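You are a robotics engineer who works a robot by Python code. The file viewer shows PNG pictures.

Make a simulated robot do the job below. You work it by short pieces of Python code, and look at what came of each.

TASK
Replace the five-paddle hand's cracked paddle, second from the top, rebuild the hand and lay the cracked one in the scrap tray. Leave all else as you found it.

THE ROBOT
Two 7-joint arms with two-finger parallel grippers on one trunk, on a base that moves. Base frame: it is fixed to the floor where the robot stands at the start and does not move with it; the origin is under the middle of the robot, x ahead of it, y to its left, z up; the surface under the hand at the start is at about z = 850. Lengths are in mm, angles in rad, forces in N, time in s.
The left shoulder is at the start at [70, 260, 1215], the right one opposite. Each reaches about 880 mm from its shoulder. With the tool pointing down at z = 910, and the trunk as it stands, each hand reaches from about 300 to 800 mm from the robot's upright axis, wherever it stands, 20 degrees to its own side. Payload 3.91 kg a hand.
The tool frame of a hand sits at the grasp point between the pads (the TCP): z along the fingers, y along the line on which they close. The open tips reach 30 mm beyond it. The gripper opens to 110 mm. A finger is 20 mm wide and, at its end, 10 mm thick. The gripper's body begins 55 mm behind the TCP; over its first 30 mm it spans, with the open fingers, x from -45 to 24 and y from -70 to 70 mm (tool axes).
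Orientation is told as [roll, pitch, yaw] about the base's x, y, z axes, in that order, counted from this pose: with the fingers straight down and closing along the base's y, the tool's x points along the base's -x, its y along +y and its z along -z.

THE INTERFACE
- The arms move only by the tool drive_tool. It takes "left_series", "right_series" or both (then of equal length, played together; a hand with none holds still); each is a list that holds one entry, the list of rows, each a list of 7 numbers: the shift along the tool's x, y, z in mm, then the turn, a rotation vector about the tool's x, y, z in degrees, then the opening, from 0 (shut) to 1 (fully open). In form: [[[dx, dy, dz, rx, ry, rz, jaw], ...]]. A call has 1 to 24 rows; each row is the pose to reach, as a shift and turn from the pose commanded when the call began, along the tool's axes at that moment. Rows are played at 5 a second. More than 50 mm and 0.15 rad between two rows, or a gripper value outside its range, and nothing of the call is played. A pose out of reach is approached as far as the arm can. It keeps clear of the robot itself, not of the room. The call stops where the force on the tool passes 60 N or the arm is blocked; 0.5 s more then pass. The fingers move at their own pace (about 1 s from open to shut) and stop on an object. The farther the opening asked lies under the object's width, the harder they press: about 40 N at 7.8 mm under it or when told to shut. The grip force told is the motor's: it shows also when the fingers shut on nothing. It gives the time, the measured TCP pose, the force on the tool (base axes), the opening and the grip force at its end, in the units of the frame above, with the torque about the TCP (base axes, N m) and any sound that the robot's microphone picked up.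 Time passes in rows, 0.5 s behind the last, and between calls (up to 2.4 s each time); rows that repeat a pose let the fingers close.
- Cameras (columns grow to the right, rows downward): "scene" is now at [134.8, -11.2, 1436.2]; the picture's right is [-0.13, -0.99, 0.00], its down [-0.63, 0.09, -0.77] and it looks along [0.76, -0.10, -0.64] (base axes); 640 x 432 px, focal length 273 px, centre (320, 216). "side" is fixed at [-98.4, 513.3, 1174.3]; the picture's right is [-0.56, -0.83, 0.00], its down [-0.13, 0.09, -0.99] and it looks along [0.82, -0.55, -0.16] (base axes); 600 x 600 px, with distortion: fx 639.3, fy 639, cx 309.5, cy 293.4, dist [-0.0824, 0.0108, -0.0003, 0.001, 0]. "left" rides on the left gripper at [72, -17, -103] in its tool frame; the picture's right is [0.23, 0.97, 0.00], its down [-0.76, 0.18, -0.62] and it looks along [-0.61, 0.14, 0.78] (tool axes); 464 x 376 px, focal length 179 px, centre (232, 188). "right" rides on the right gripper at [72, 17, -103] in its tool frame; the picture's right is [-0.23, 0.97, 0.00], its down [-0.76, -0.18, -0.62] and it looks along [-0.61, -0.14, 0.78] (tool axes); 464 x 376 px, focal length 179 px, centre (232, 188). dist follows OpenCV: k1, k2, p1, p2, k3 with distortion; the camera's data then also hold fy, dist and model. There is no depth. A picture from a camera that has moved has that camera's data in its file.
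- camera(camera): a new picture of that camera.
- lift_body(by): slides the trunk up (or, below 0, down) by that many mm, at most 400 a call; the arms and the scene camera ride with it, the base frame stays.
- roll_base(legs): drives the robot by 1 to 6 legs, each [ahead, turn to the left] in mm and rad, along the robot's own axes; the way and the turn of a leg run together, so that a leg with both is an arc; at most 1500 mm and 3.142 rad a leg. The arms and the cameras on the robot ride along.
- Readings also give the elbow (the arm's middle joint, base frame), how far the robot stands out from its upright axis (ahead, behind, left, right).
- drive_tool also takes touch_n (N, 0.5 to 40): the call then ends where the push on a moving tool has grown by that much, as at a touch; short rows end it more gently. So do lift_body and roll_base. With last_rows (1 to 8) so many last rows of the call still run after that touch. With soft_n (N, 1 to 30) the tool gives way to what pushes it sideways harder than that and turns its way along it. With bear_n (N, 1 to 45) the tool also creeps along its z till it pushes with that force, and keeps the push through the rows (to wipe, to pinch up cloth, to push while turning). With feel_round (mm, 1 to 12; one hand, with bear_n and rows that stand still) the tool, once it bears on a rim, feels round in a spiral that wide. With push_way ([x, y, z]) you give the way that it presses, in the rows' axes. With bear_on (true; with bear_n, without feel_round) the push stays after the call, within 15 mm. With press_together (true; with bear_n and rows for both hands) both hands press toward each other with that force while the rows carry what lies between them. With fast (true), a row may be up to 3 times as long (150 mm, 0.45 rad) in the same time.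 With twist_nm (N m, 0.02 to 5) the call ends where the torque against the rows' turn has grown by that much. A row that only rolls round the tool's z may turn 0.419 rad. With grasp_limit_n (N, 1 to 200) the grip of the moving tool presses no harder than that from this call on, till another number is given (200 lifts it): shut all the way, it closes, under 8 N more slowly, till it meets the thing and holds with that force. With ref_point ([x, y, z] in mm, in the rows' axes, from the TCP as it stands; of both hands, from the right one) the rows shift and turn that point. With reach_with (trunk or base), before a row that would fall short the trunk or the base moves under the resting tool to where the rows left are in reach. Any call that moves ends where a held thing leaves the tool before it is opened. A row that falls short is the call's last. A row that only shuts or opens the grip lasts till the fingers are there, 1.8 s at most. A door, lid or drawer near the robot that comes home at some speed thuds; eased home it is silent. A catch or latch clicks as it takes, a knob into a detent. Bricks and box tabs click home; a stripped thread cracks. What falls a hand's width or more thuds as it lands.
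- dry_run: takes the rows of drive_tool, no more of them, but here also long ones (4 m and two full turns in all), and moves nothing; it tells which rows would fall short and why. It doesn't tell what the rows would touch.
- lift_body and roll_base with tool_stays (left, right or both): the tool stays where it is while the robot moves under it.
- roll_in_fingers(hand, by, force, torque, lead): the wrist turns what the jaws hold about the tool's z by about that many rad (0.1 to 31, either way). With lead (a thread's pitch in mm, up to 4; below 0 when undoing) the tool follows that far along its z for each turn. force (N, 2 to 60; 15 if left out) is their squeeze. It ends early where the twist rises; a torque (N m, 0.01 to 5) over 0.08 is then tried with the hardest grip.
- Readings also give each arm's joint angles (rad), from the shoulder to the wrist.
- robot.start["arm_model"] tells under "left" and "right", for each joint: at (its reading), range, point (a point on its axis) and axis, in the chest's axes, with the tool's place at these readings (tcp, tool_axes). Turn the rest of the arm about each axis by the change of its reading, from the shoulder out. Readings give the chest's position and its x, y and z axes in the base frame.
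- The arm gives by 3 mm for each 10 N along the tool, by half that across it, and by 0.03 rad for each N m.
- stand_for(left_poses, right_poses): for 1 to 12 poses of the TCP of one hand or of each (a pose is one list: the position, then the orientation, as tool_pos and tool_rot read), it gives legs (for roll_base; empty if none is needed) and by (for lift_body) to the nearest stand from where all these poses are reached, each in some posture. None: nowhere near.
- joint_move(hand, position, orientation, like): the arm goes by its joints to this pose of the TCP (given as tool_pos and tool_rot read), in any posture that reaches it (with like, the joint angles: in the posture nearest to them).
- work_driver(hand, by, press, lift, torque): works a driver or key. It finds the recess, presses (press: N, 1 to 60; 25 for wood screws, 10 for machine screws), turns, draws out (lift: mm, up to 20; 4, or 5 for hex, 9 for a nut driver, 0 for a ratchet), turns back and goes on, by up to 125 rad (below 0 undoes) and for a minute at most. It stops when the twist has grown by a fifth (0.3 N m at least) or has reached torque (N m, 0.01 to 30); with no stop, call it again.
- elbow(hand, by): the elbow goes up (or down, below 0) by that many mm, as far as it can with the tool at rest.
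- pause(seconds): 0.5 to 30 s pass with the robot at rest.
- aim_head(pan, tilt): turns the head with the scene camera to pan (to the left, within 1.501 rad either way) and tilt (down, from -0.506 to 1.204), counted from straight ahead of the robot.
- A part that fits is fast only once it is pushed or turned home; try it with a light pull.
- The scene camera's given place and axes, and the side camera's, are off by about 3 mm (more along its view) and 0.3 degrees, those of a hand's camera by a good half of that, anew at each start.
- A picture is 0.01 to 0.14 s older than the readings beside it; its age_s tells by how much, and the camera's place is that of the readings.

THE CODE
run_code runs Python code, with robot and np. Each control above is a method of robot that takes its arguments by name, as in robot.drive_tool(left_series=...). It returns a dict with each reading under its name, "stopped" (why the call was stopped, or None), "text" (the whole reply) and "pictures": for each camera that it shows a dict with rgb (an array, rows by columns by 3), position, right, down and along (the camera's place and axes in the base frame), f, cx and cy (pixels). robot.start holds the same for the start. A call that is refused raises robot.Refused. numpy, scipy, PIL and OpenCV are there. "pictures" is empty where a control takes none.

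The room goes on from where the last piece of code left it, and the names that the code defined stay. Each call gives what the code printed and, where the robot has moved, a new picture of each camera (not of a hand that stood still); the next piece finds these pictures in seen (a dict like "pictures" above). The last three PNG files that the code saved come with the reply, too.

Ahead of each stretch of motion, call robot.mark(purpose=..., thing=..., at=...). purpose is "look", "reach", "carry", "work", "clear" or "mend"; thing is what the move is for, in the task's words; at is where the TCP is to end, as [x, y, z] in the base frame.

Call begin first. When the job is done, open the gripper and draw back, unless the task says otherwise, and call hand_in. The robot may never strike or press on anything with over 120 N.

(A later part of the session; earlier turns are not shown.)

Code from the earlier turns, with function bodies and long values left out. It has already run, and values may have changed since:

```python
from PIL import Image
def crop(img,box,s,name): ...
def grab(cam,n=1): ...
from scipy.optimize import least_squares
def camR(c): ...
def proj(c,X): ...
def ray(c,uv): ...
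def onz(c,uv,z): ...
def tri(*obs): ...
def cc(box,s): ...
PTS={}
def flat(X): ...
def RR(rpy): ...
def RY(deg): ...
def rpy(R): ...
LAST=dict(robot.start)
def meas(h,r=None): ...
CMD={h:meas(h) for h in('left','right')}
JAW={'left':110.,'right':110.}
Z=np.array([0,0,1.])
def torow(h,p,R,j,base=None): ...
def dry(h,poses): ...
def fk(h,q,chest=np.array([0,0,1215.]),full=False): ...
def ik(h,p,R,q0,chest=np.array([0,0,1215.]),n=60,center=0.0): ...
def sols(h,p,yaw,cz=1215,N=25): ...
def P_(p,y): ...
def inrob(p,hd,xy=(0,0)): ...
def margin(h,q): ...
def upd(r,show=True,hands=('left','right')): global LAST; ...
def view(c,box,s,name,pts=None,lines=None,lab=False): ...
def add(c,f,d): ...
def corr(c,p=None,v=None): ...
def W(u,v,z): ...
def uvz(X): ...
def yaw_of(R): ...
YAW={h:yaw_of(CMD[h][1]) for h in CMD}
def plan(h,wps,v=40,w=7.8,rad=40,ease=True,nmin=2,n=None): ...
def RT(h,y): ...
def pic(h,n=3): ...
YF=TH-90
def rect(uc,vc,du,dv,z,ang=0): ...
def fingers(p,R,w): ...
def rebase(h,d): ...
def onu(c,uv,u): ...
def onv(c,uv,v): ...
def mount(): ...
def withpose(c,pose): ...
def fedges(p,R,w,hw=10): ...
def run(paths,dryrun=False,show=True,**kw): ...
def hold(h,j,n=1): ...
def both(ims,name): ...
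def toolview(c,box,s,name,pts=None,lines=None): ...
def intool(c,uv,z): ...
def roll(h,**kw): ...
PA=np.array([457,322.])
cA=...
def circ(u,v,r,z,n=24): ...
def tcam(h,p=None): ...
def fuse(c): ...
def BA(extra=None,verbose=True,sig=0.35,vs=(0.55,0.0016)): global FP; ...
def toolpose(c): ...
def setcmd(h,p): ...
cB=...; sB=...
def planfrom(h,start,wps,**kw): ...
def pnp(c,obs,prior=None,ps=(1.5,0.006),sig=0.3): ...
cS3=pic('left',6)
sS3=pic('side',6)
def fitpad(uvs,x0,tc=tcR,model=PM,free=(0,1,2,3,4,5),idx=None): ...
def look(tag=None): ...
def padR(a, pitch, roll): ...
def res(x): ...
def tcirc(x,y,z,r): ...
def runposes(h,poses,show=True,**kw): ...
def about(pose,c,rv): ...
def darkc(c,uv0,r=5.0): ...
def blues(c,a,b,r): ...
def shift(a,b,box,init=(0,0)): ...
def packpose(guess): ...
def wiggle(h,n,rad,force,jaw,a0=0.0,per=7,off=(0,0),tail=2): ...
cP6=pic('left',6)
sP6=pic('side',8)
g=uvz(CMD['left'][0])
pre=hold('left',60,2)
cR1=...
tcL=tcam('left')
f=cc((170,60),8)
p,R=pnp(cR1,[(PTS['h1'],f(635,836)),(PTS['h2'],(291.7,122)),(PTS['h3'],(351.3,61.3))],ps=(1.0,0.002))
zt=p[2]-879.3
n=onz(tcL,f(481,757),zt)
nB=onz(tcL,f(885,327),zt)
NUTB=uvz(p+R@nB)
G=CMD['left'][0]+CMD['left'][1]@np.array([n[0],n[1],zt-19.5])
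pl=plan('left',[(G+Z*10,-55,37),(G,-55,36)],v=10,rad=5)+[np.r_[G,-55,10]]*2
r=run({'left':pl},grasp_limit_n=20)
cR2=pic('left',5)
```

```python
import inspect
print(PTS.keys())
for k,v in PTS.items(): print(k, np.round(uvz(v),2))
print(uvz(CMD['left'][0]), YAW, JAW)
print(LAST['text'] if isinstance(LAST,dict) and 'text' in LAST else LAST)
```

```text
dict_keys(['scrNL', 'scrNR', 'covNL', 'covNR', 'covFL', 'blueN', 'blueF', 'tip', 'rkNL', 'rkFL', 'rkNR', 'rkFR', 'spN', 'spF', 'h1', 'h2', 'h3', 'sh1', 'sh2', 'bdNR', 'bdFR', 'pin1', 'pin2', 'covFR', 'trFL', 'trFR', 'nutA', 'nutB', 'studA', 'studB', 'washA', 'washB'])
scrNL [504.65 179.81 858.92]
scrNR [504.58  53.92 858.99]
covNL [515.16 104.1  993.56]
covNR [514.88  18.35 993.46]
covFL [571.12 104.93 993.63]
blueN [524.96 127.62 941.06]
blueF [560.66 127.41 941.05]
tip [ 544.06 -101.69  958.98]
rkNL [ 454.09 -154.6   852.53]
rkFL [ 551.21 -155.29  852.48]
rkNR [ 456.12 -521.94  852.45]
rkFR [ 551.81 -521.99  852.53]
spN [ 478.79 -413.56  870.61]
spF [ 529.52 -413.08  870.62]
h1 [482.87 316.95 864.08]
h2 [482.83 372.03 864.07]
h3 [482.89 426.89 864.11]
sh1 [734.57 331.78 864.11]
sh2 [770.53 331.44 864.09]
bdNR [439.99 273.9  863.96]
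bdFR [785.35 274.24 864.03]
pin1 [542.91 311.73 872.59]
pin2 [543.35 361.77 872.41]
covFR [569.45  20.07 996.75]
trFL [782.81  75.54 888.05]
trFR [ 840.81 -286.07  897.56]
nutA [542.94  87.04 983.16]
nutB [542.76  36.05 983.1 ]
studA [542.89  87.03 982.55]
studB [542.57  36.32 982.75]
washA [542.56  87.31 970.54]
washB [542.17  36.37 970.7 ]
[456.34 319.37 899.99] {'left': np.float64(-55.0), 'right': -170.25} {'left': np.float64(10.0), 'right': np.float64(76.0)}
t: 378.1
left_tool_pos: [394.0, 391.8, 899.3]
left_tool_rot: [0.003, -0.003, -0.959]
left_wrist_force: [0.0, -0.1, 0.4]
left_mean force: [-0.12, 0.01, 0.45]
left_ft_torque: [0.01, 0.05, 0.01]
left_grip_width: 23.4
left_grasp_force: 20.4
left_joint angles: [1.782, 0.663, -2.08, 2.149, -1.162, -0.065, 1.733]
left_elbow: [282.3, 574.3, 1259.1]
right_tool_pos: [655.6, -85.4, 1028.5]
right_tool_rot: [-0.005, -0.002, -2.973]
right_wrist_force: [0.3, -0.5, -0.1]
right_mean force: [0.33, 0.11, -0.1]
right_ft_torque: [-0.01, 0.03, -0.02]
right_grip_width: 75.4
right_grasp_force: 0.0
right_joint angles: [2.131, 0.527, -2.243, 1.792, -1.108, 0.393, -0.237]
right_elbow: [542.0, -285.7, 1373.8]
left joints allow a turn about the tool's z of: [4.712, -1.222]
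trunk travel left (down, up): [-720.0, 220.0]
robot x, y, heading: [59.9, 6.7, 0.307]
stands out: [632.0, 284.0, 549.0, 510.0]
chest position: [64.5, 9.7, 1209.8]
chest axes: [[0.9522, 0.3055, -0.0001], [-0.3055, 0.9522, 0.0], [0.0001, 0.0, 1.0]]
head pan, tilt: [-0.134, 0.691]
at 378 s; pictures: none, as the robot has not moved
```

```python
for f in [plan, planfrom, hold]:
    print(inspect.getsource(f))
c=pic('left'); s=pic('side'); sc=pic('scene')
view(c,(0,0,464,376),2,'a.png'); view(s,(150,250,450,480),4,'b.png'); view(sc,(0,0,640,432),2,'c.png')
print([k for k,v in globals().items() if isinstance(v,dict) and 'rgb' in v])
```

```text
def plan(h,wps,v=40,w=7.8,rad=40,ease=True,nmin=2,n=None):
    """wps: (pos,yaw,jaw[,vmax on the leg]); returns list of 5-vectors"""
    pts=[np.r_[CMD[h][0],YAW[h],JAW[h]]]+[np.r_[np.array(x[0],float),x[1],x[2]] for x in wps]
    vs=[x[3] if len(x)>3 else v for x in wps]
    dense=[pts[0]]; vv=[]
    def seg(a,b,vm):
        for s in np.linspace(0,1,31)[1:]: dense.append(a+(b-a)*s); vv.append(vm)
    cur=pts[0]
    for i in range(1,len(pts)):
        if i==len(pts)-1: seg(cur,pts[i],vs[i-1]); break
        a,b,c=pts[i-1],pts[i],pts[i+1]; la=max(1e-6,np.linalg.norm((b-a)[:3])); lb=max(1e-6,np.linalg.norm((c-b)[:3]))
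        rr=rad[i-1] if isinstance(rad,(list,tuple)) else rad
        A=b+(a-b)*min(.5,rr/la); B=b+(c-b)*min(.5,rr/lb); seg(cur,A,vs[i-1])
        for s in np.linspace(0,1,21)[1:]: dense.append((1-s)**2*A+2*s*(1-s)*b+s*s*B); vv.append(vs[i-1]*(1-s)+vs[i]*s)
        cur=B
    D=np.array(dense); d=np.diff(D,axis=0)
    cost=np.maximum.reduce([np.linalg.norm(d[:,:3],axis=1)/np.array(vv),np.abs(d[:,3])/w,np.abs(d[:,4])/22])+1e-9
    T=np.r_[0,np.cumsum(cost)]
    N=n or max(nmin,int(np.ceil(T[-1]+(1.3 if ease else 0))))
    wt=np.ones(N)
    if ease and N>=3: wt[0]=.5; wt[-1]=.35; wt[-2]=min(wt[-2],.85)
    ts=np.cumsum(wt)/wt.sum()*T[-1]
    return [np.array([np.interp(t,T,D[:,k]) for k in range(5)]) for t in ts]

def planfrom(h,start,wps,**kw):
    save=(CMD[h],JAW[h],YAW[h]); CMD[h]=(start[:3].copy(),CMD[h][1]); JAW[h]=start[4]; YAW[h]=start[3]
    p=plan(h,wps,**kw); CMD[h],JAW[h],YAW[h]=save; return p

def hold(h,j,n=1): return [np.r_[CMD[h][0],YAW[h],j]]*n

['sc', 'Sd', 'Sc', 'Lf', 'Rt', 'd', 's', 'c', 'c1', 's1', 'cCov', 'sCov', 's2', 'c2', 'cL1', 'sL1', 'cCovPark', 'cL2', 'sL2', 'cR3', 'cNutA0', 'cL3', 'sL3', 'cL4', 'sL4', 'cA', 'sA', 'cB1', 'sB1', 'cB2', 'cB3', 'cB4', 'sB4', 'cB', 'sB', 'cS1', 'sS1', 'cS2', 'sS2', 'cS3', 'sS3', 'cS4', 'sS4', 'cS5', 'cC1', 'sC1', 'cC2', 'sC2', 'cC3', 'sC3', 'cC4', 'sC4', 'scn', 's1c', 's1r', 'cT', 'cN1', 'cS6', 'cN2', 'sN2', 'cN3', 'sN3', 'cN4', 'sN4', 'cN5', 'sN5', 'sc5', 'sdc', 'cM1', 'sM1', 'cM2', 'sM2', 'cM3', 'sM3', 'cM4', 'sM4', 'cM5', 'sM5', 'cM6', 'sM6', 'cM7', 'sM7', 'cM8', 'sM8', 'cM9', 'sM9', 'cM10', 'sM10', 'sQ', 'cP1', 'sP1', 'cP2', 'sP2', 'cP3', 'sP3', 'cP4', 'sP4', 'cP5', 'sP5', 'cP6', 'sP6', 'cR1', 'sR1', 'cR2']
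at 378 s; pictures: a.png, b.png, c.png
```

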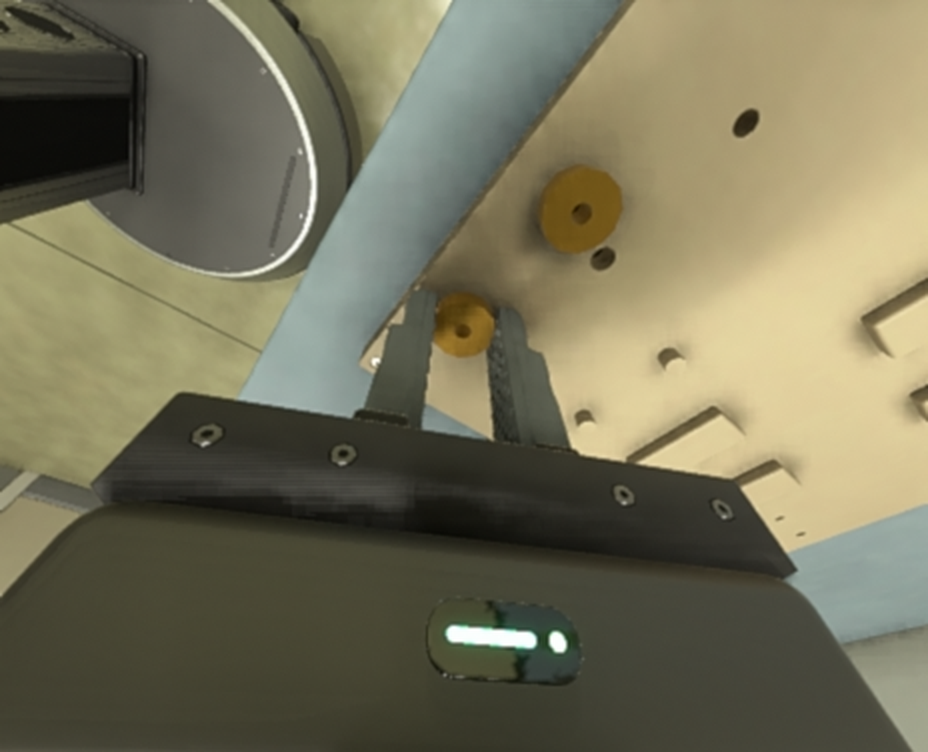

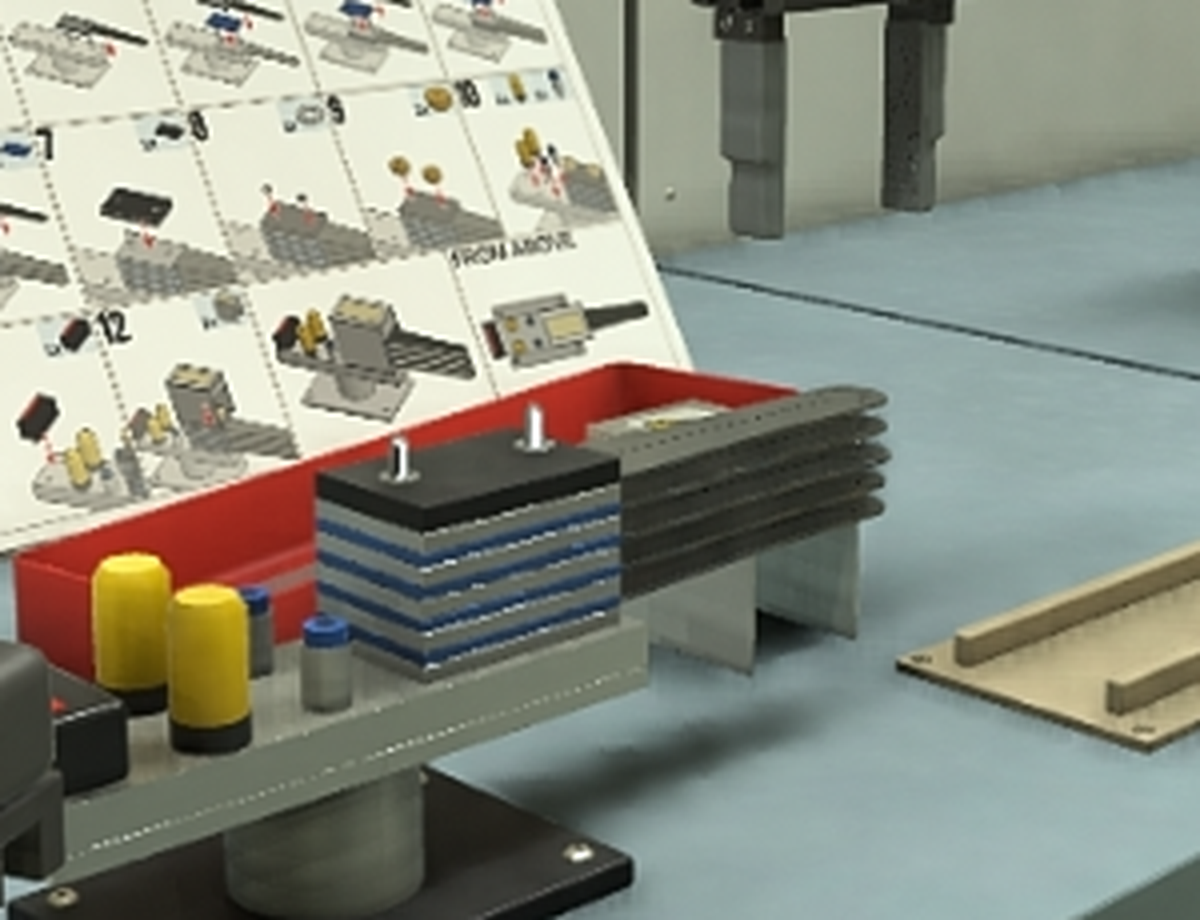

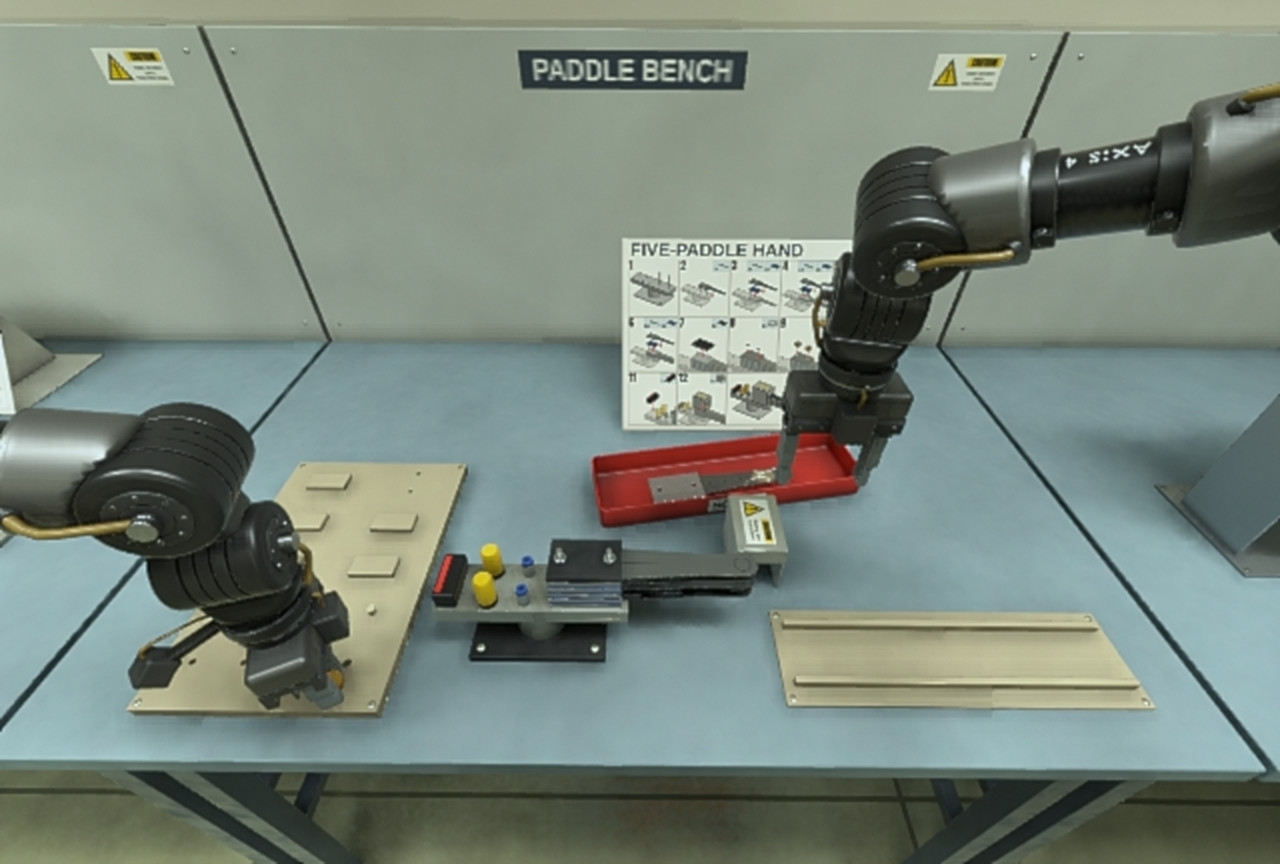

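```python
cNow=c
box=(200,135,270,195)
ims=[toolview(x,box,8,None,[np.array([0,0,19.5]),np.array([0,0,34.])]) for x in (cNow,cA,cB)]
both(ims,'a.png')
for n in ['cNutA0','cL3','cL4','cA','cB1','cB2','cB3','cB4','cB','cR1','cR2']:
    x=globals()[n]; print(n,x['name'],uvz(x['meas'][0]),np.degrees(rpy(x['meas'][1])))
```

```text
cNutA0 left [ 542.61   86.05 1003.9 ] [ -0.23   0.11 -80.39]
cL3 left [ 543.23   89.09 1006.6 ] [  0.17   0.06 -20.51]
cL4 left [ 543.79   88.79 1014.6 ] [   0.23    0.8  -124.96]
cA left [456.66 321.   900.2 ] [  -0.11   -0.11 -124.9 ]
cB1 left [ 543.98   34.98 1022.4 ] [  -0.11   -0.23 -170.34]
cB2 left [ 541.33   37.26 1003.  ] [  -0.23   -0.23 -170.23]
cB3 left [ 543.05   36.66 1006.2 ] [ -0.4   -0.46 -19.77]
cB4 left [ 542.39   36.37 1013.1 ] [ -0.11  -0.06 -19.42]
cB left [457.88 378.32 898.2 ] [ -0.    -0.17 -59.99]
cR1 left [454.78 320.72 921.5 ] [  0.29  -0.17 -54.95]
cR2 left [454.66 319.42 899.3 ] [  0.17  -0.17 -54.95]
at 378 s; pictures: a.png
```

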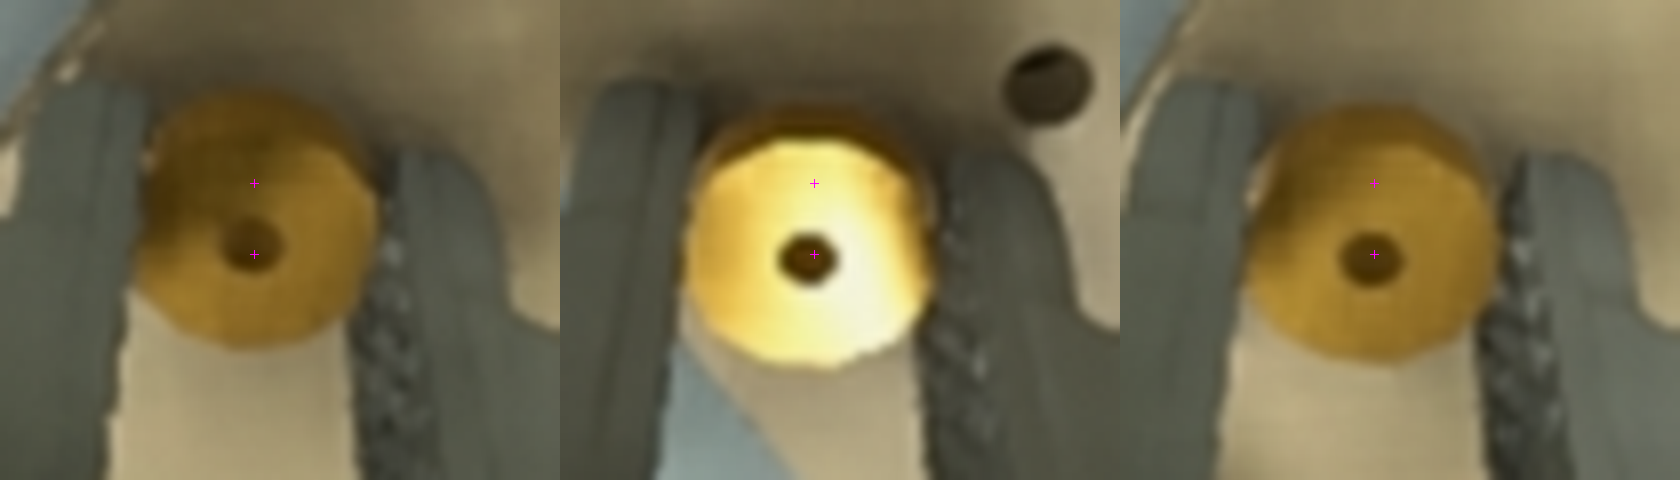

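```python
robot.mark(purpose='carry',thing='thumb nut (first) back onto its stud',at=[float(x) for x in W(543.7,86.8,1010)])
p=plan('left',[(W(456.3,319.4,1000),-52,10,28),(W(520,170,1052),-35,10,40),(W(543.7,86.8,1050),-25,10,35),(W(543.7,86.8,1024),-25,10,14)],rad=[50,50,14])
r=run({'left':p},dryrun=True)
if 'short' not in r['text'] or 'no row' in r['text'].lower():
    r=run({'left':p})
    cD1=pic('left'); sD1=pic('side')
    view(cD1,(132,60,362,260),4,'a.png',PTS,lab=True); view(sD1,(200,300,380,420),7,'b.png')
```

```text
13 rows; every row is in reach
t 381.2 stopped: None
  left [ 518.8  177.2 1024.6] rpy [ -0.06  -0.46 -25.1 ] F [0.2, -0.3, -0.8] T [-0.02, -0.02, -0.02] w 23.2 g 19.4 q [ 1.99  0.04 -1.9   1.72 -1.19  0.36  2.5 ]
  > left joints allow a turn about the tool's z of: [5.76, -0.524]
   left cmd uvz [ 543.7   86.8 1024. ] meas uvz [ 541.32   86.78 1024.6 ] rot err(mrad, tool) [ 1.01 -8.    1.67] F uvz [ 0.15 -0.33 -0.8 ]
at 381 s; pictures: scene, left, side, a.png, b.png
```

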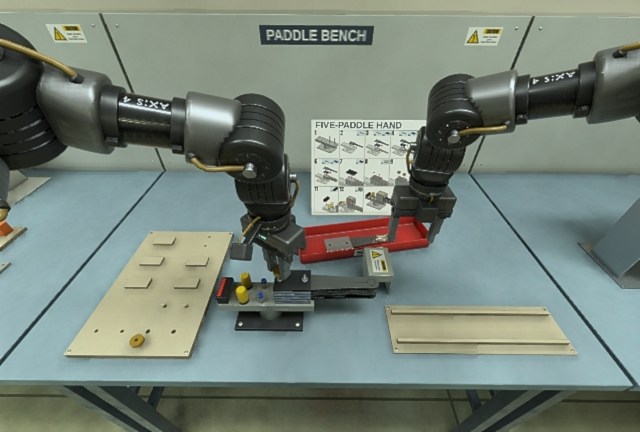

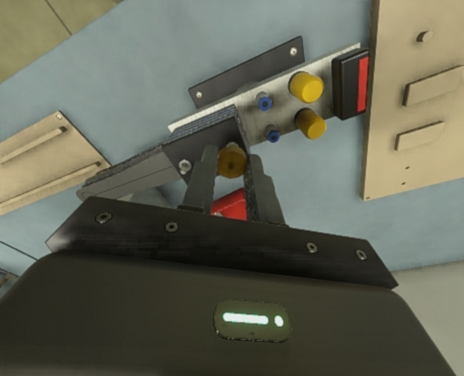

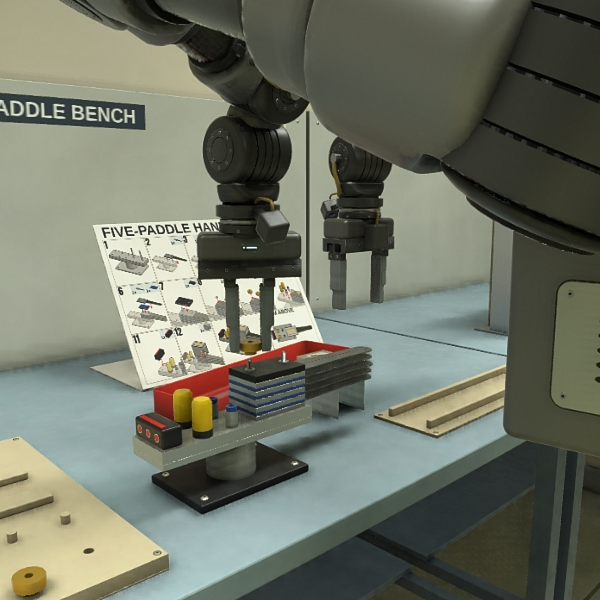

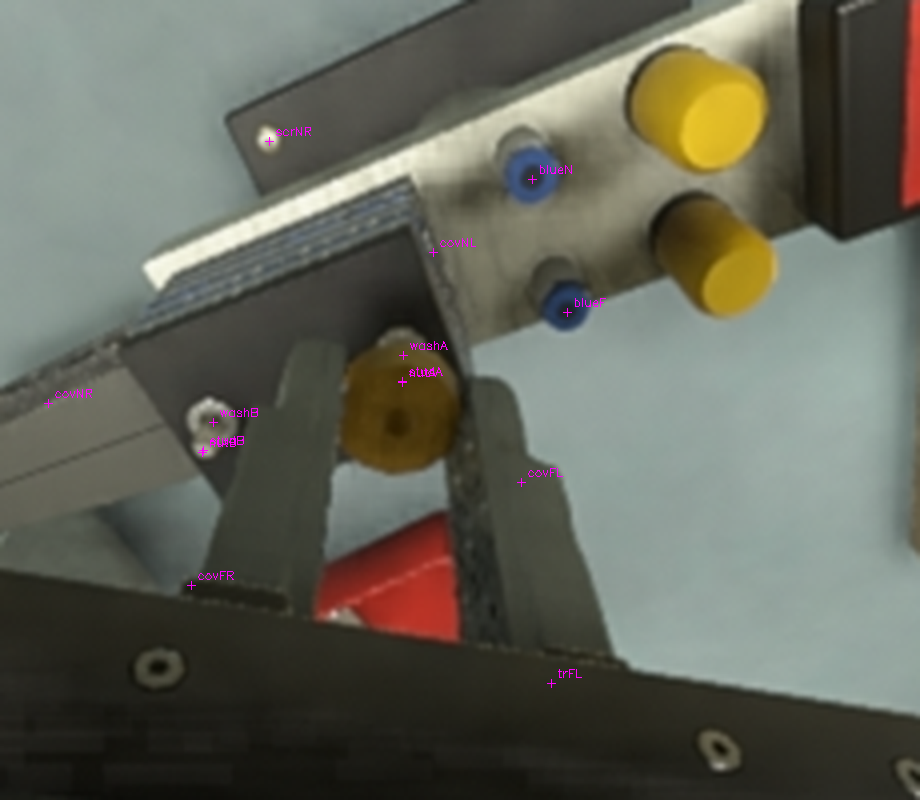

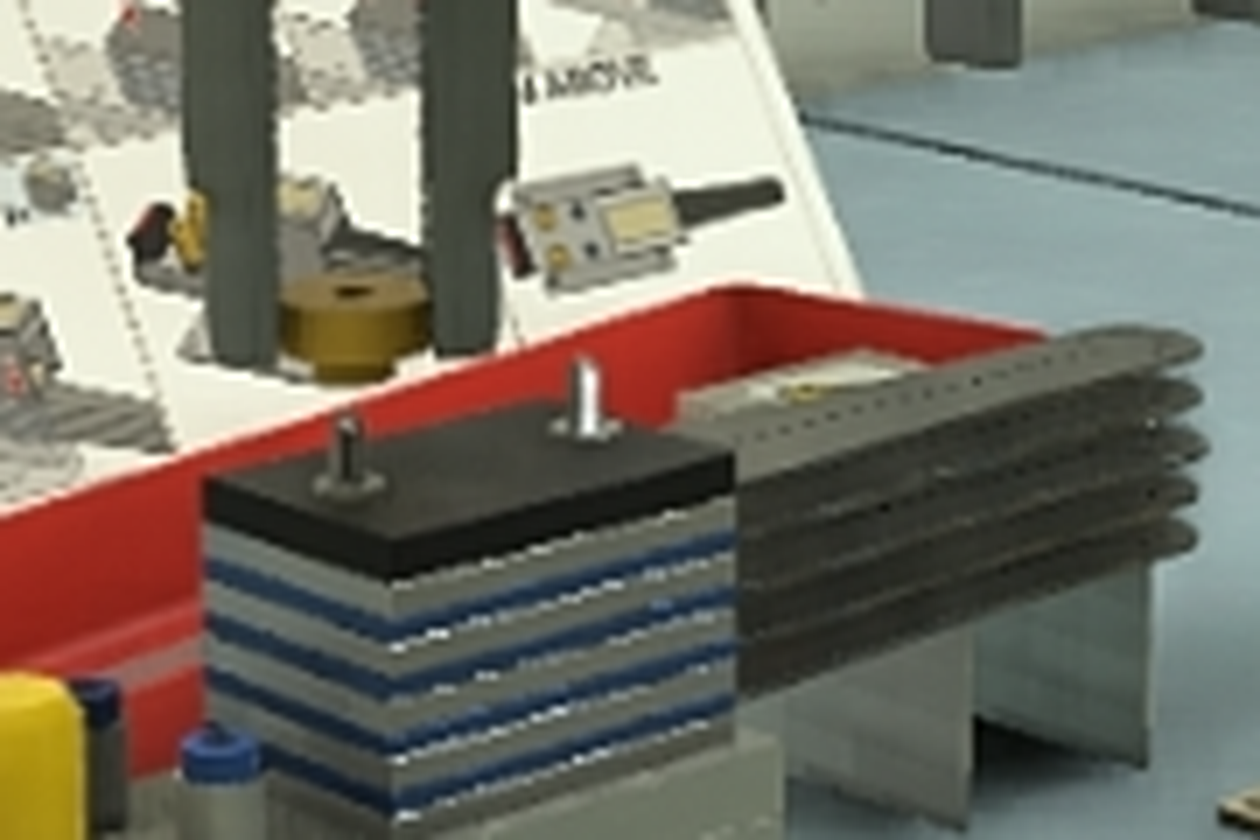

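```python
cD1=pic('left'); sD1=pic('side')
print(uvz(cD1['meas'][0]))
def brightc(c,uv0,r=3.5):
    g=c['rgb'].astype(float).mean(2); u,v=uv0
    yy,xx=np.mgrid[0:g.shape[0],0:g.shape[1]]+0.5
    for _ in range(6):
        d=np.hypot(xx-u,yy-v); m=d<r; hi=np.percentile(g[m],90); lo=np.median(g[(d>=r-0.5)&(d<r+1.0)])
        w=np.clip((g-lo)/(hi-lo)-0.2,0,0.4)*m; u,v=(w*xx).sum()/w.sum(),(w*yy).sum()/w.sum()
    return np.array([u,v])
def obsof(c,r=3.6,scr=('scrNR','scrNL')):
    k=corr(c); o=blues(c,proj(k,PTS['blueN']),proj(k,PTS['blueF']),r)
    for s_ in scr: o.append((PTS[s_],brightc(c,proj(k,PTS[s_]),4.5)))
    return o
o=obsof(cD1); print([x[1] for x in o])
pD=pnp(cD1,o,ps=(1.5,0.004))
hole=darkc(dict(rgb=cD1['rgb'][:,:,::-1]),(231.6,165.7),5); print('hole px',hole)
for zt in (19.5,20.5,21):
    q=onz(tcL,hole,zt) if False else None
t=tcam('left')
def toolpt(uv,zt,h='left'):
    t=tcam(h); s=least_squares(lambda x: proj(t,np.r_[x,zt])-uv,[0,0]); return np.r_[s.x,zt]
for zt in (19.,20,21): 
    q=toolpt(hole,zt); print(zt,q,'nut bottom uvz',uvz(pD[0]+pD[1]@(q+[0,0,15])))
d=withpose(cD1,pD); view(d,(170,30,330,190),6,'a.png',PTS,lab=True)
q=toolpt(hole,20)
view(sD1,(225,325,305,385),14,'b.png',[PTS['studA'],PTS['studB'],pD[0]+pD[1]@q,pD[0]+pD[1]@(q+[0,0,15])])
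```

```text
[ 541.32   86.78 1024.6 ]
[array([265.06, 104.44]), array([273.77, 137.86]), array([199.07,  94.68]), array([293.41,  51.31])]
 pnp [ 541.19   87.07 1023.98] rpy [  0.04  -0.56 -25.11] res [ 0.  -0.  -0.2 -0.2 -0.1  0.2  0.2  0.1]
hole px [231.28 165.85]
19.0 [ 1.1  -0.72 19.  ] nut bottom uvz [540.16  86.94 989.97]
20 [ 0.51 -0.59 20.  ] nut bottom uvz [540.74  86.7  988.98]
21 [-0.08 -0.45 21.  ] nut bottom uvz [541.31  86.47 987.98]
at 381 s; pictures: a.png, b.png
```

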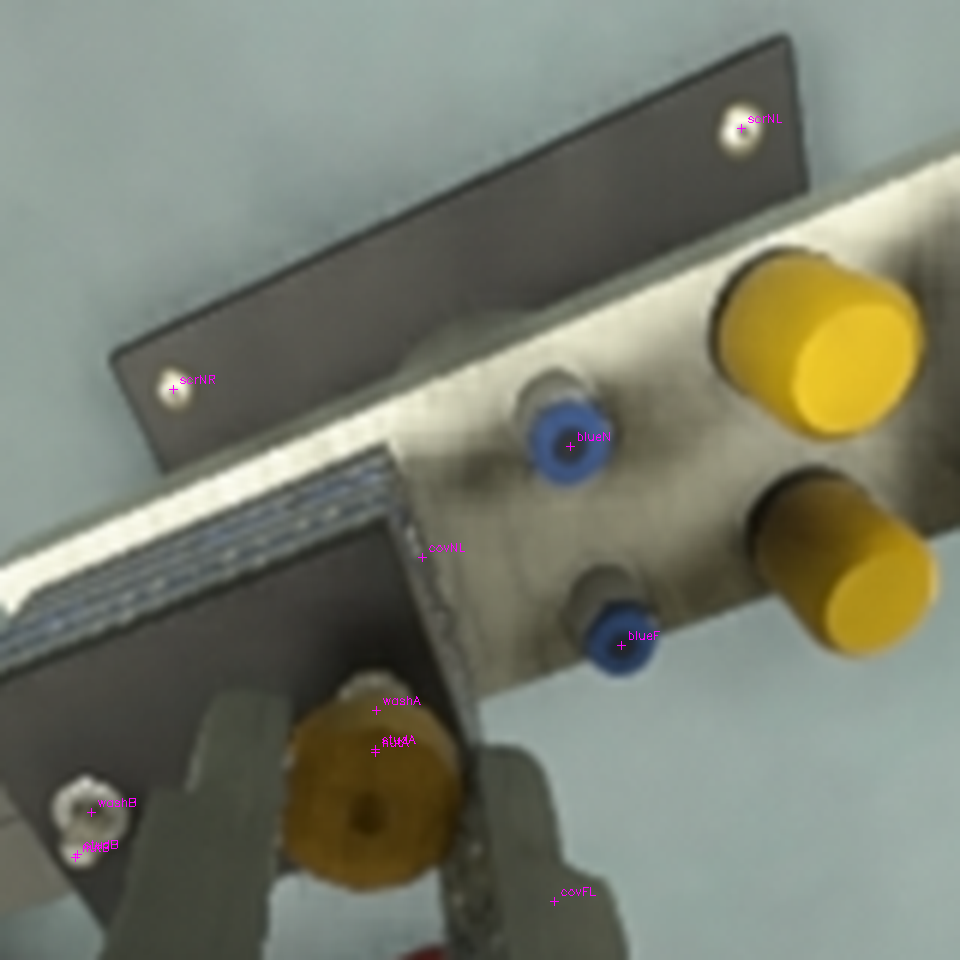

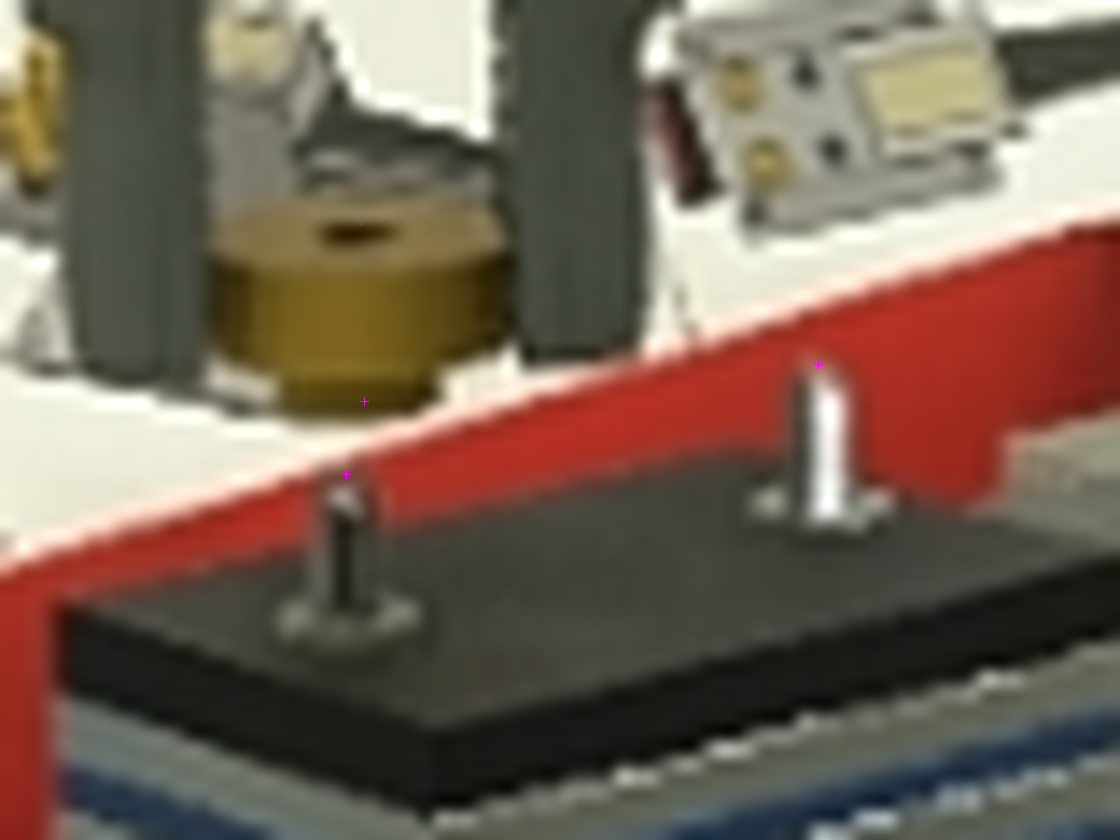

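```python
robot.mark(purpose='carry',thing='thumb nut (first) onto its stud',at=[float(x) for x in W(543,87,1009)])
p=plan('left',[(W(545.1,87.1,1020.5),-25,10,3),(W(545.1,87.1,1007.5),-25,10,2.5)],rad=1.5,ease=False)
r=run({'left':p},touch_n=3)
cD2=pic('left'); sD2=pic('side')
pD=pnp(cD2,obsof(cD2),ps=(1.5,0.004))
hole=darkc(dict(rgb=cD2['rgb'][:,:,::-1]),(231.6,165.7),5); print('hole px',hole)
view(withpose(cD2,pD),(170,30,330,190),6,'a.png',PTS,lab=True); view(sD2,(225,325,305,385),14,'b.png')
```

```text
t 382.6 stopped: stopped in row 4 (left hand): the force on the tool changed by as much as was asked; the commanded pose now lies on the row's line, as far along as the tool got
  left [ 521.2  177.1 1018.4] rpy [ -0.06  -0.46 -25.21] F [-0.6, 0.5, 0.1] T [0.02, 0.01, 0.01] w 23.2 g 19.7 q [ 1.97  0.04 -1.91  1.71 -1.19  0.35  2.5 ]
  > left joints allow a turn about the tool's z of: [5.76, -0.524]
  > stopped in row 4 (left hand): the force on the tool changed by as much as was asked; the commanded pose now lies on the row's line, as far along as the tool got
   left cmd uvz [ 545.1    87.1  1018.39] meas uvz [ 543.66   86.28 1018.4 ] rot err(mrad, tool) [ 1.01 -8.    3.67] F uvz [-0.51  0.59  0.1 ]
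 pnp [ 542.91   86.73 1017.03] rpy [  0.09  -0.54 -25.19] res [ 0.  -0.  -0.2 -0.3 -0.   0.2  0.2  0.1]
hole px [231.11 166.  ]
at 383 s; pictures: scene, left, side, a.png, b.png
```

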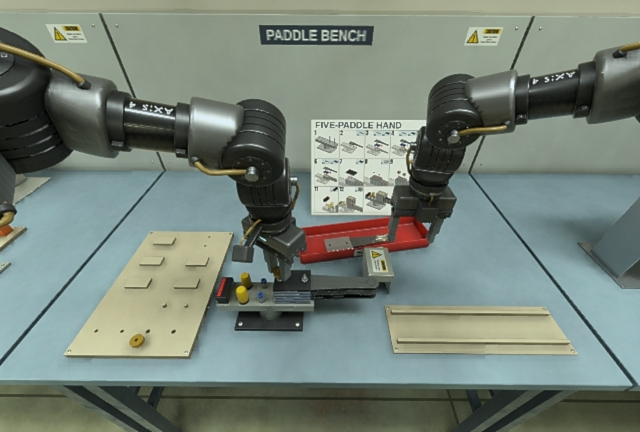

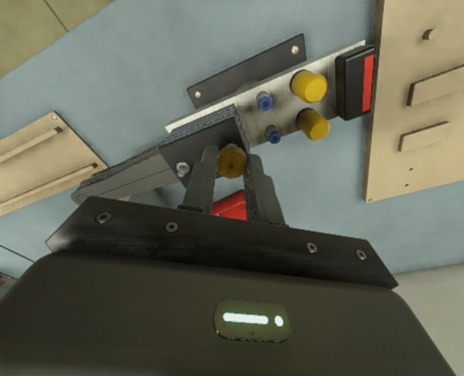

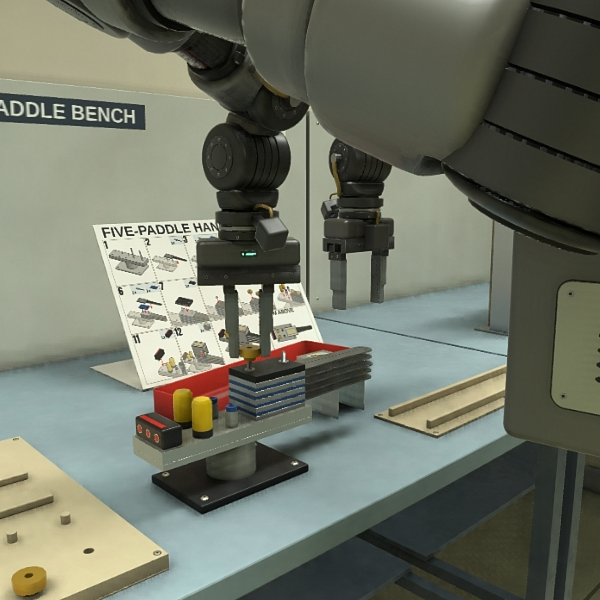

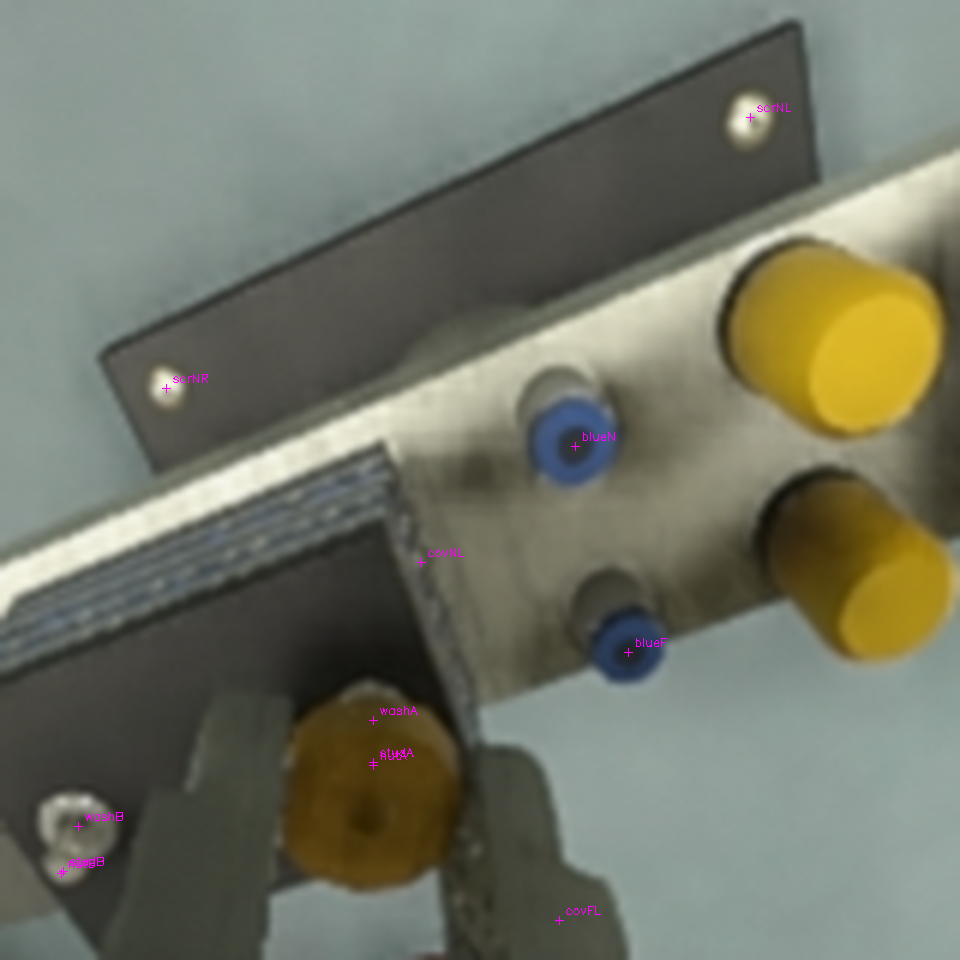

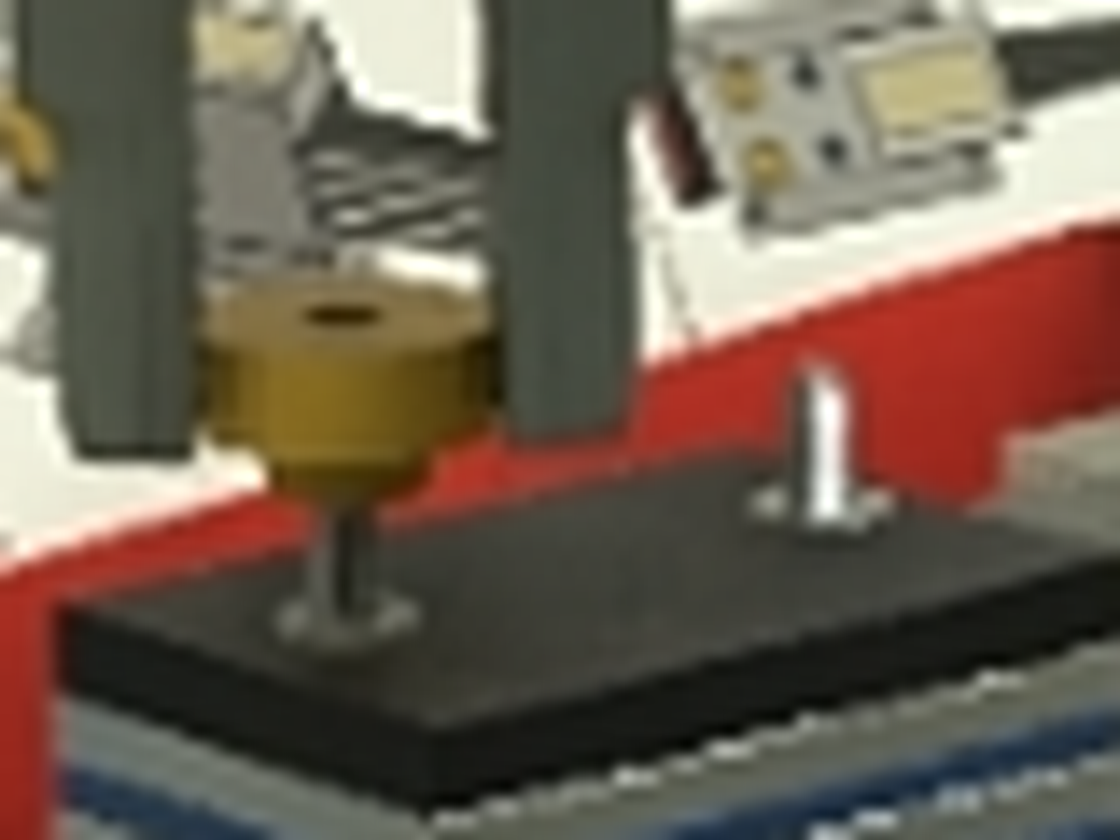

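```python
robot.mark(purpose='work',thing='thumb nut (first): ease it down its stud to the thread',at=[float(x) for x in W(543,87,1009)])
r=wiggle('left',10,0.5,4,10,off=(-0.1,0.4))
cD3=pic('left'); sD3=pic('side')
pD=pnp(cD3,obsof(cD3),ps=(1.5,0.004))
hole=darkc(dict(rgb=cD3['rgb'][:,:,::-1]),(231.6,165.7),5); print('hole px',hole)
view(withpose(cD3,pD),(170,30,330,190),6,'a.png',PTS,lab=True); view(sD3,(225,325,305,385),14,'b.png')
```

```text
t 384.8 stopped: None
  left [ 520.8  178.4 1009.7] rpy [ -0.06  -0.46 -25.21] F [-0.4, 0.5, 6.1] T [0.12, 0.07, 0.02] w 23.2 g 19.7 q [ 1.96  0.04 -1.92  1.71 -1.18  0.33  2.5 ]
  > left joints allow a turn about the tool's z of: [5.76, -0.524]
   left cmd uvz [ 545.    87.5 1009.7] meas uvz [ 543.49   87.63 1009.7 ] F uvz [-0.31  0.56  6.1 ] mean None T uvz [0.13 0.05 0.02]
 pnp [ 542.61   87.29 1008.63] rpy [  0.11  -0.51 -25.24] res [ 0.  -0.1 -0.3 -0.2 -0.   0.2  0.3  0.1]
hole px [231.4  165.35]
at 385 s; pictures: scene, left, side, a.png, b.png
```

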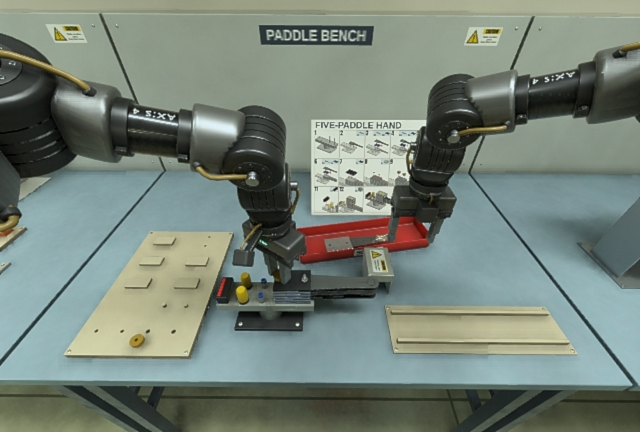

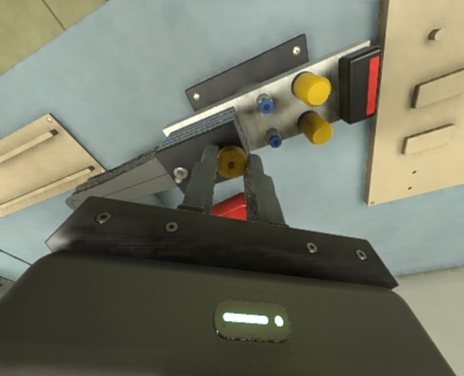

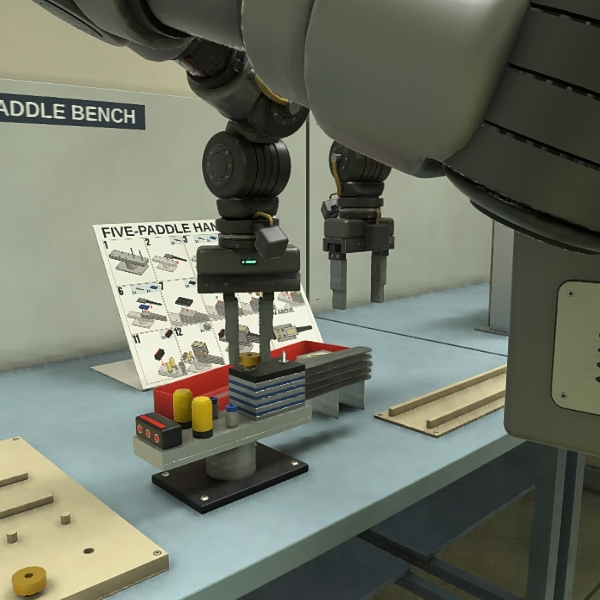

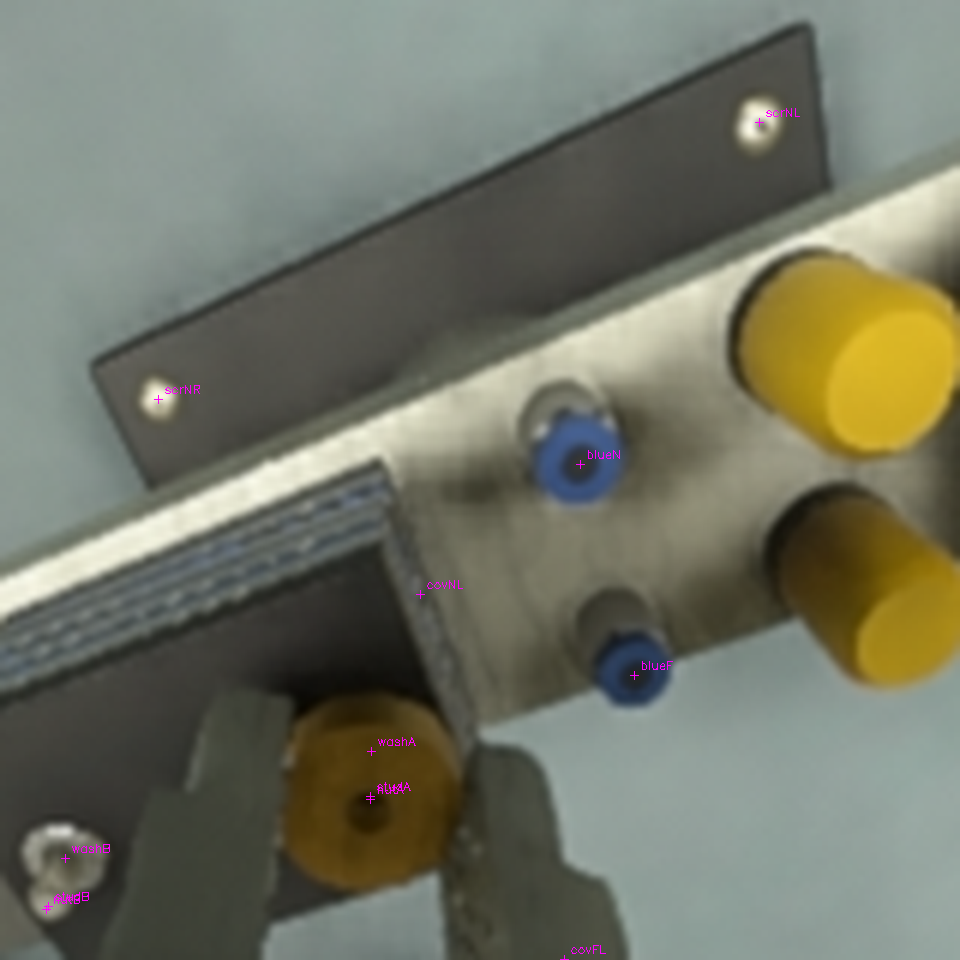

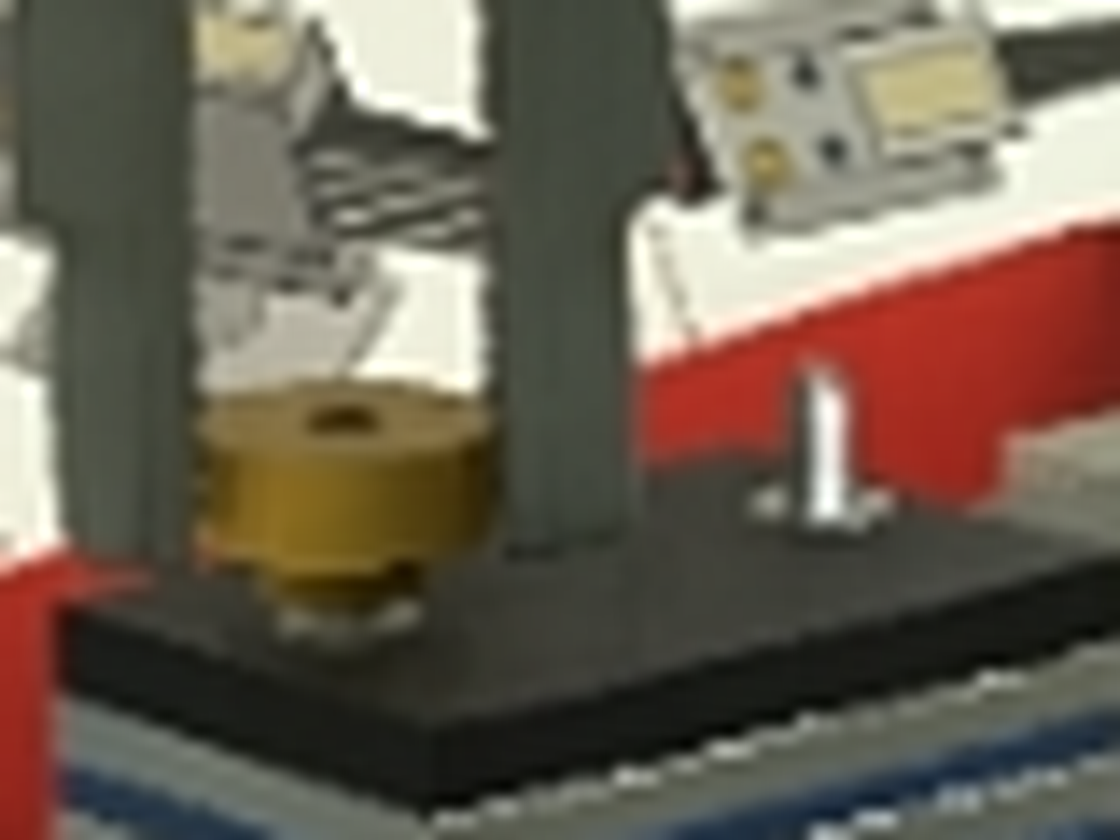

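```python
def turnrows(deg,jaw,dz=0.0,step=23.5):
    n=max(2,int(np.ceil(abs(deg)/step+0.9))); w=np.ones(n)
    if n>=4: w[0]=.6; w[-1]=.45
    a=np.cumsum(w)/w.sum()*deg
    return [[0,0,dz,0,0,float(x),jaw/110.] for x in a]
def after(h,r,dz=0.0):
    m=meas(h,r); y=yaw_of(m[1]); return y
def stroke(h,deg,jaw,**kw):
    r=robot.drive_tool(**{h+'_series':[turnrows(deg,jaw)]},**kw); upd(r,hands=[h])
    y0=YAW[h]
    if r['stopped']:
        y=yaw_of(meas(h,r)[1]); y=y0-((y0-y+10)%360-10)
    else: y=y0-deg
    YAW[h]=y; CMD[h]=(CMD[h][0],RT(h,y)); JAW[h]=jaw
    print('   turned',round(y0-y,1),'uvz',uvz(r[h+'_tool_pos']),'F uvz',uvz(r[h+'_wrist_force'])); return r,y0-y
robot.mark(purpose='work',thing='thumb nut (first): screw it down',at=[float(x) for x in W(543,87,1004)])
r,tA=stroke('left',270,10,twist_nm=0.15)
sD4=pic('side'); cD4=pic('left')
both([view(x,(225,335,285,385),12,None) for x in (sD3,sD4)],'a.png')
```

```text
t 387.8 stopped: None
  left [ 520.4  179.  1009.1] rpy [-0.17  0.23 64.74] F [-2.4, 3.0, 3.1] T [-0.01, 0.0, 0.0] w 23.2 g 19.6 q [ 2.16 -0.07 -2.25  1.76 -0.76  0.46 -2.08]
  > left joints allow a turn about the tool's z of: [1.047, -5.236]
   turned 270.0 uvz [ 543.2    88.29 1009.1 ] F uvz [-1.86  3.36  3.1 ]
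at 388 s; pictures: scene, left, side, a.png
```

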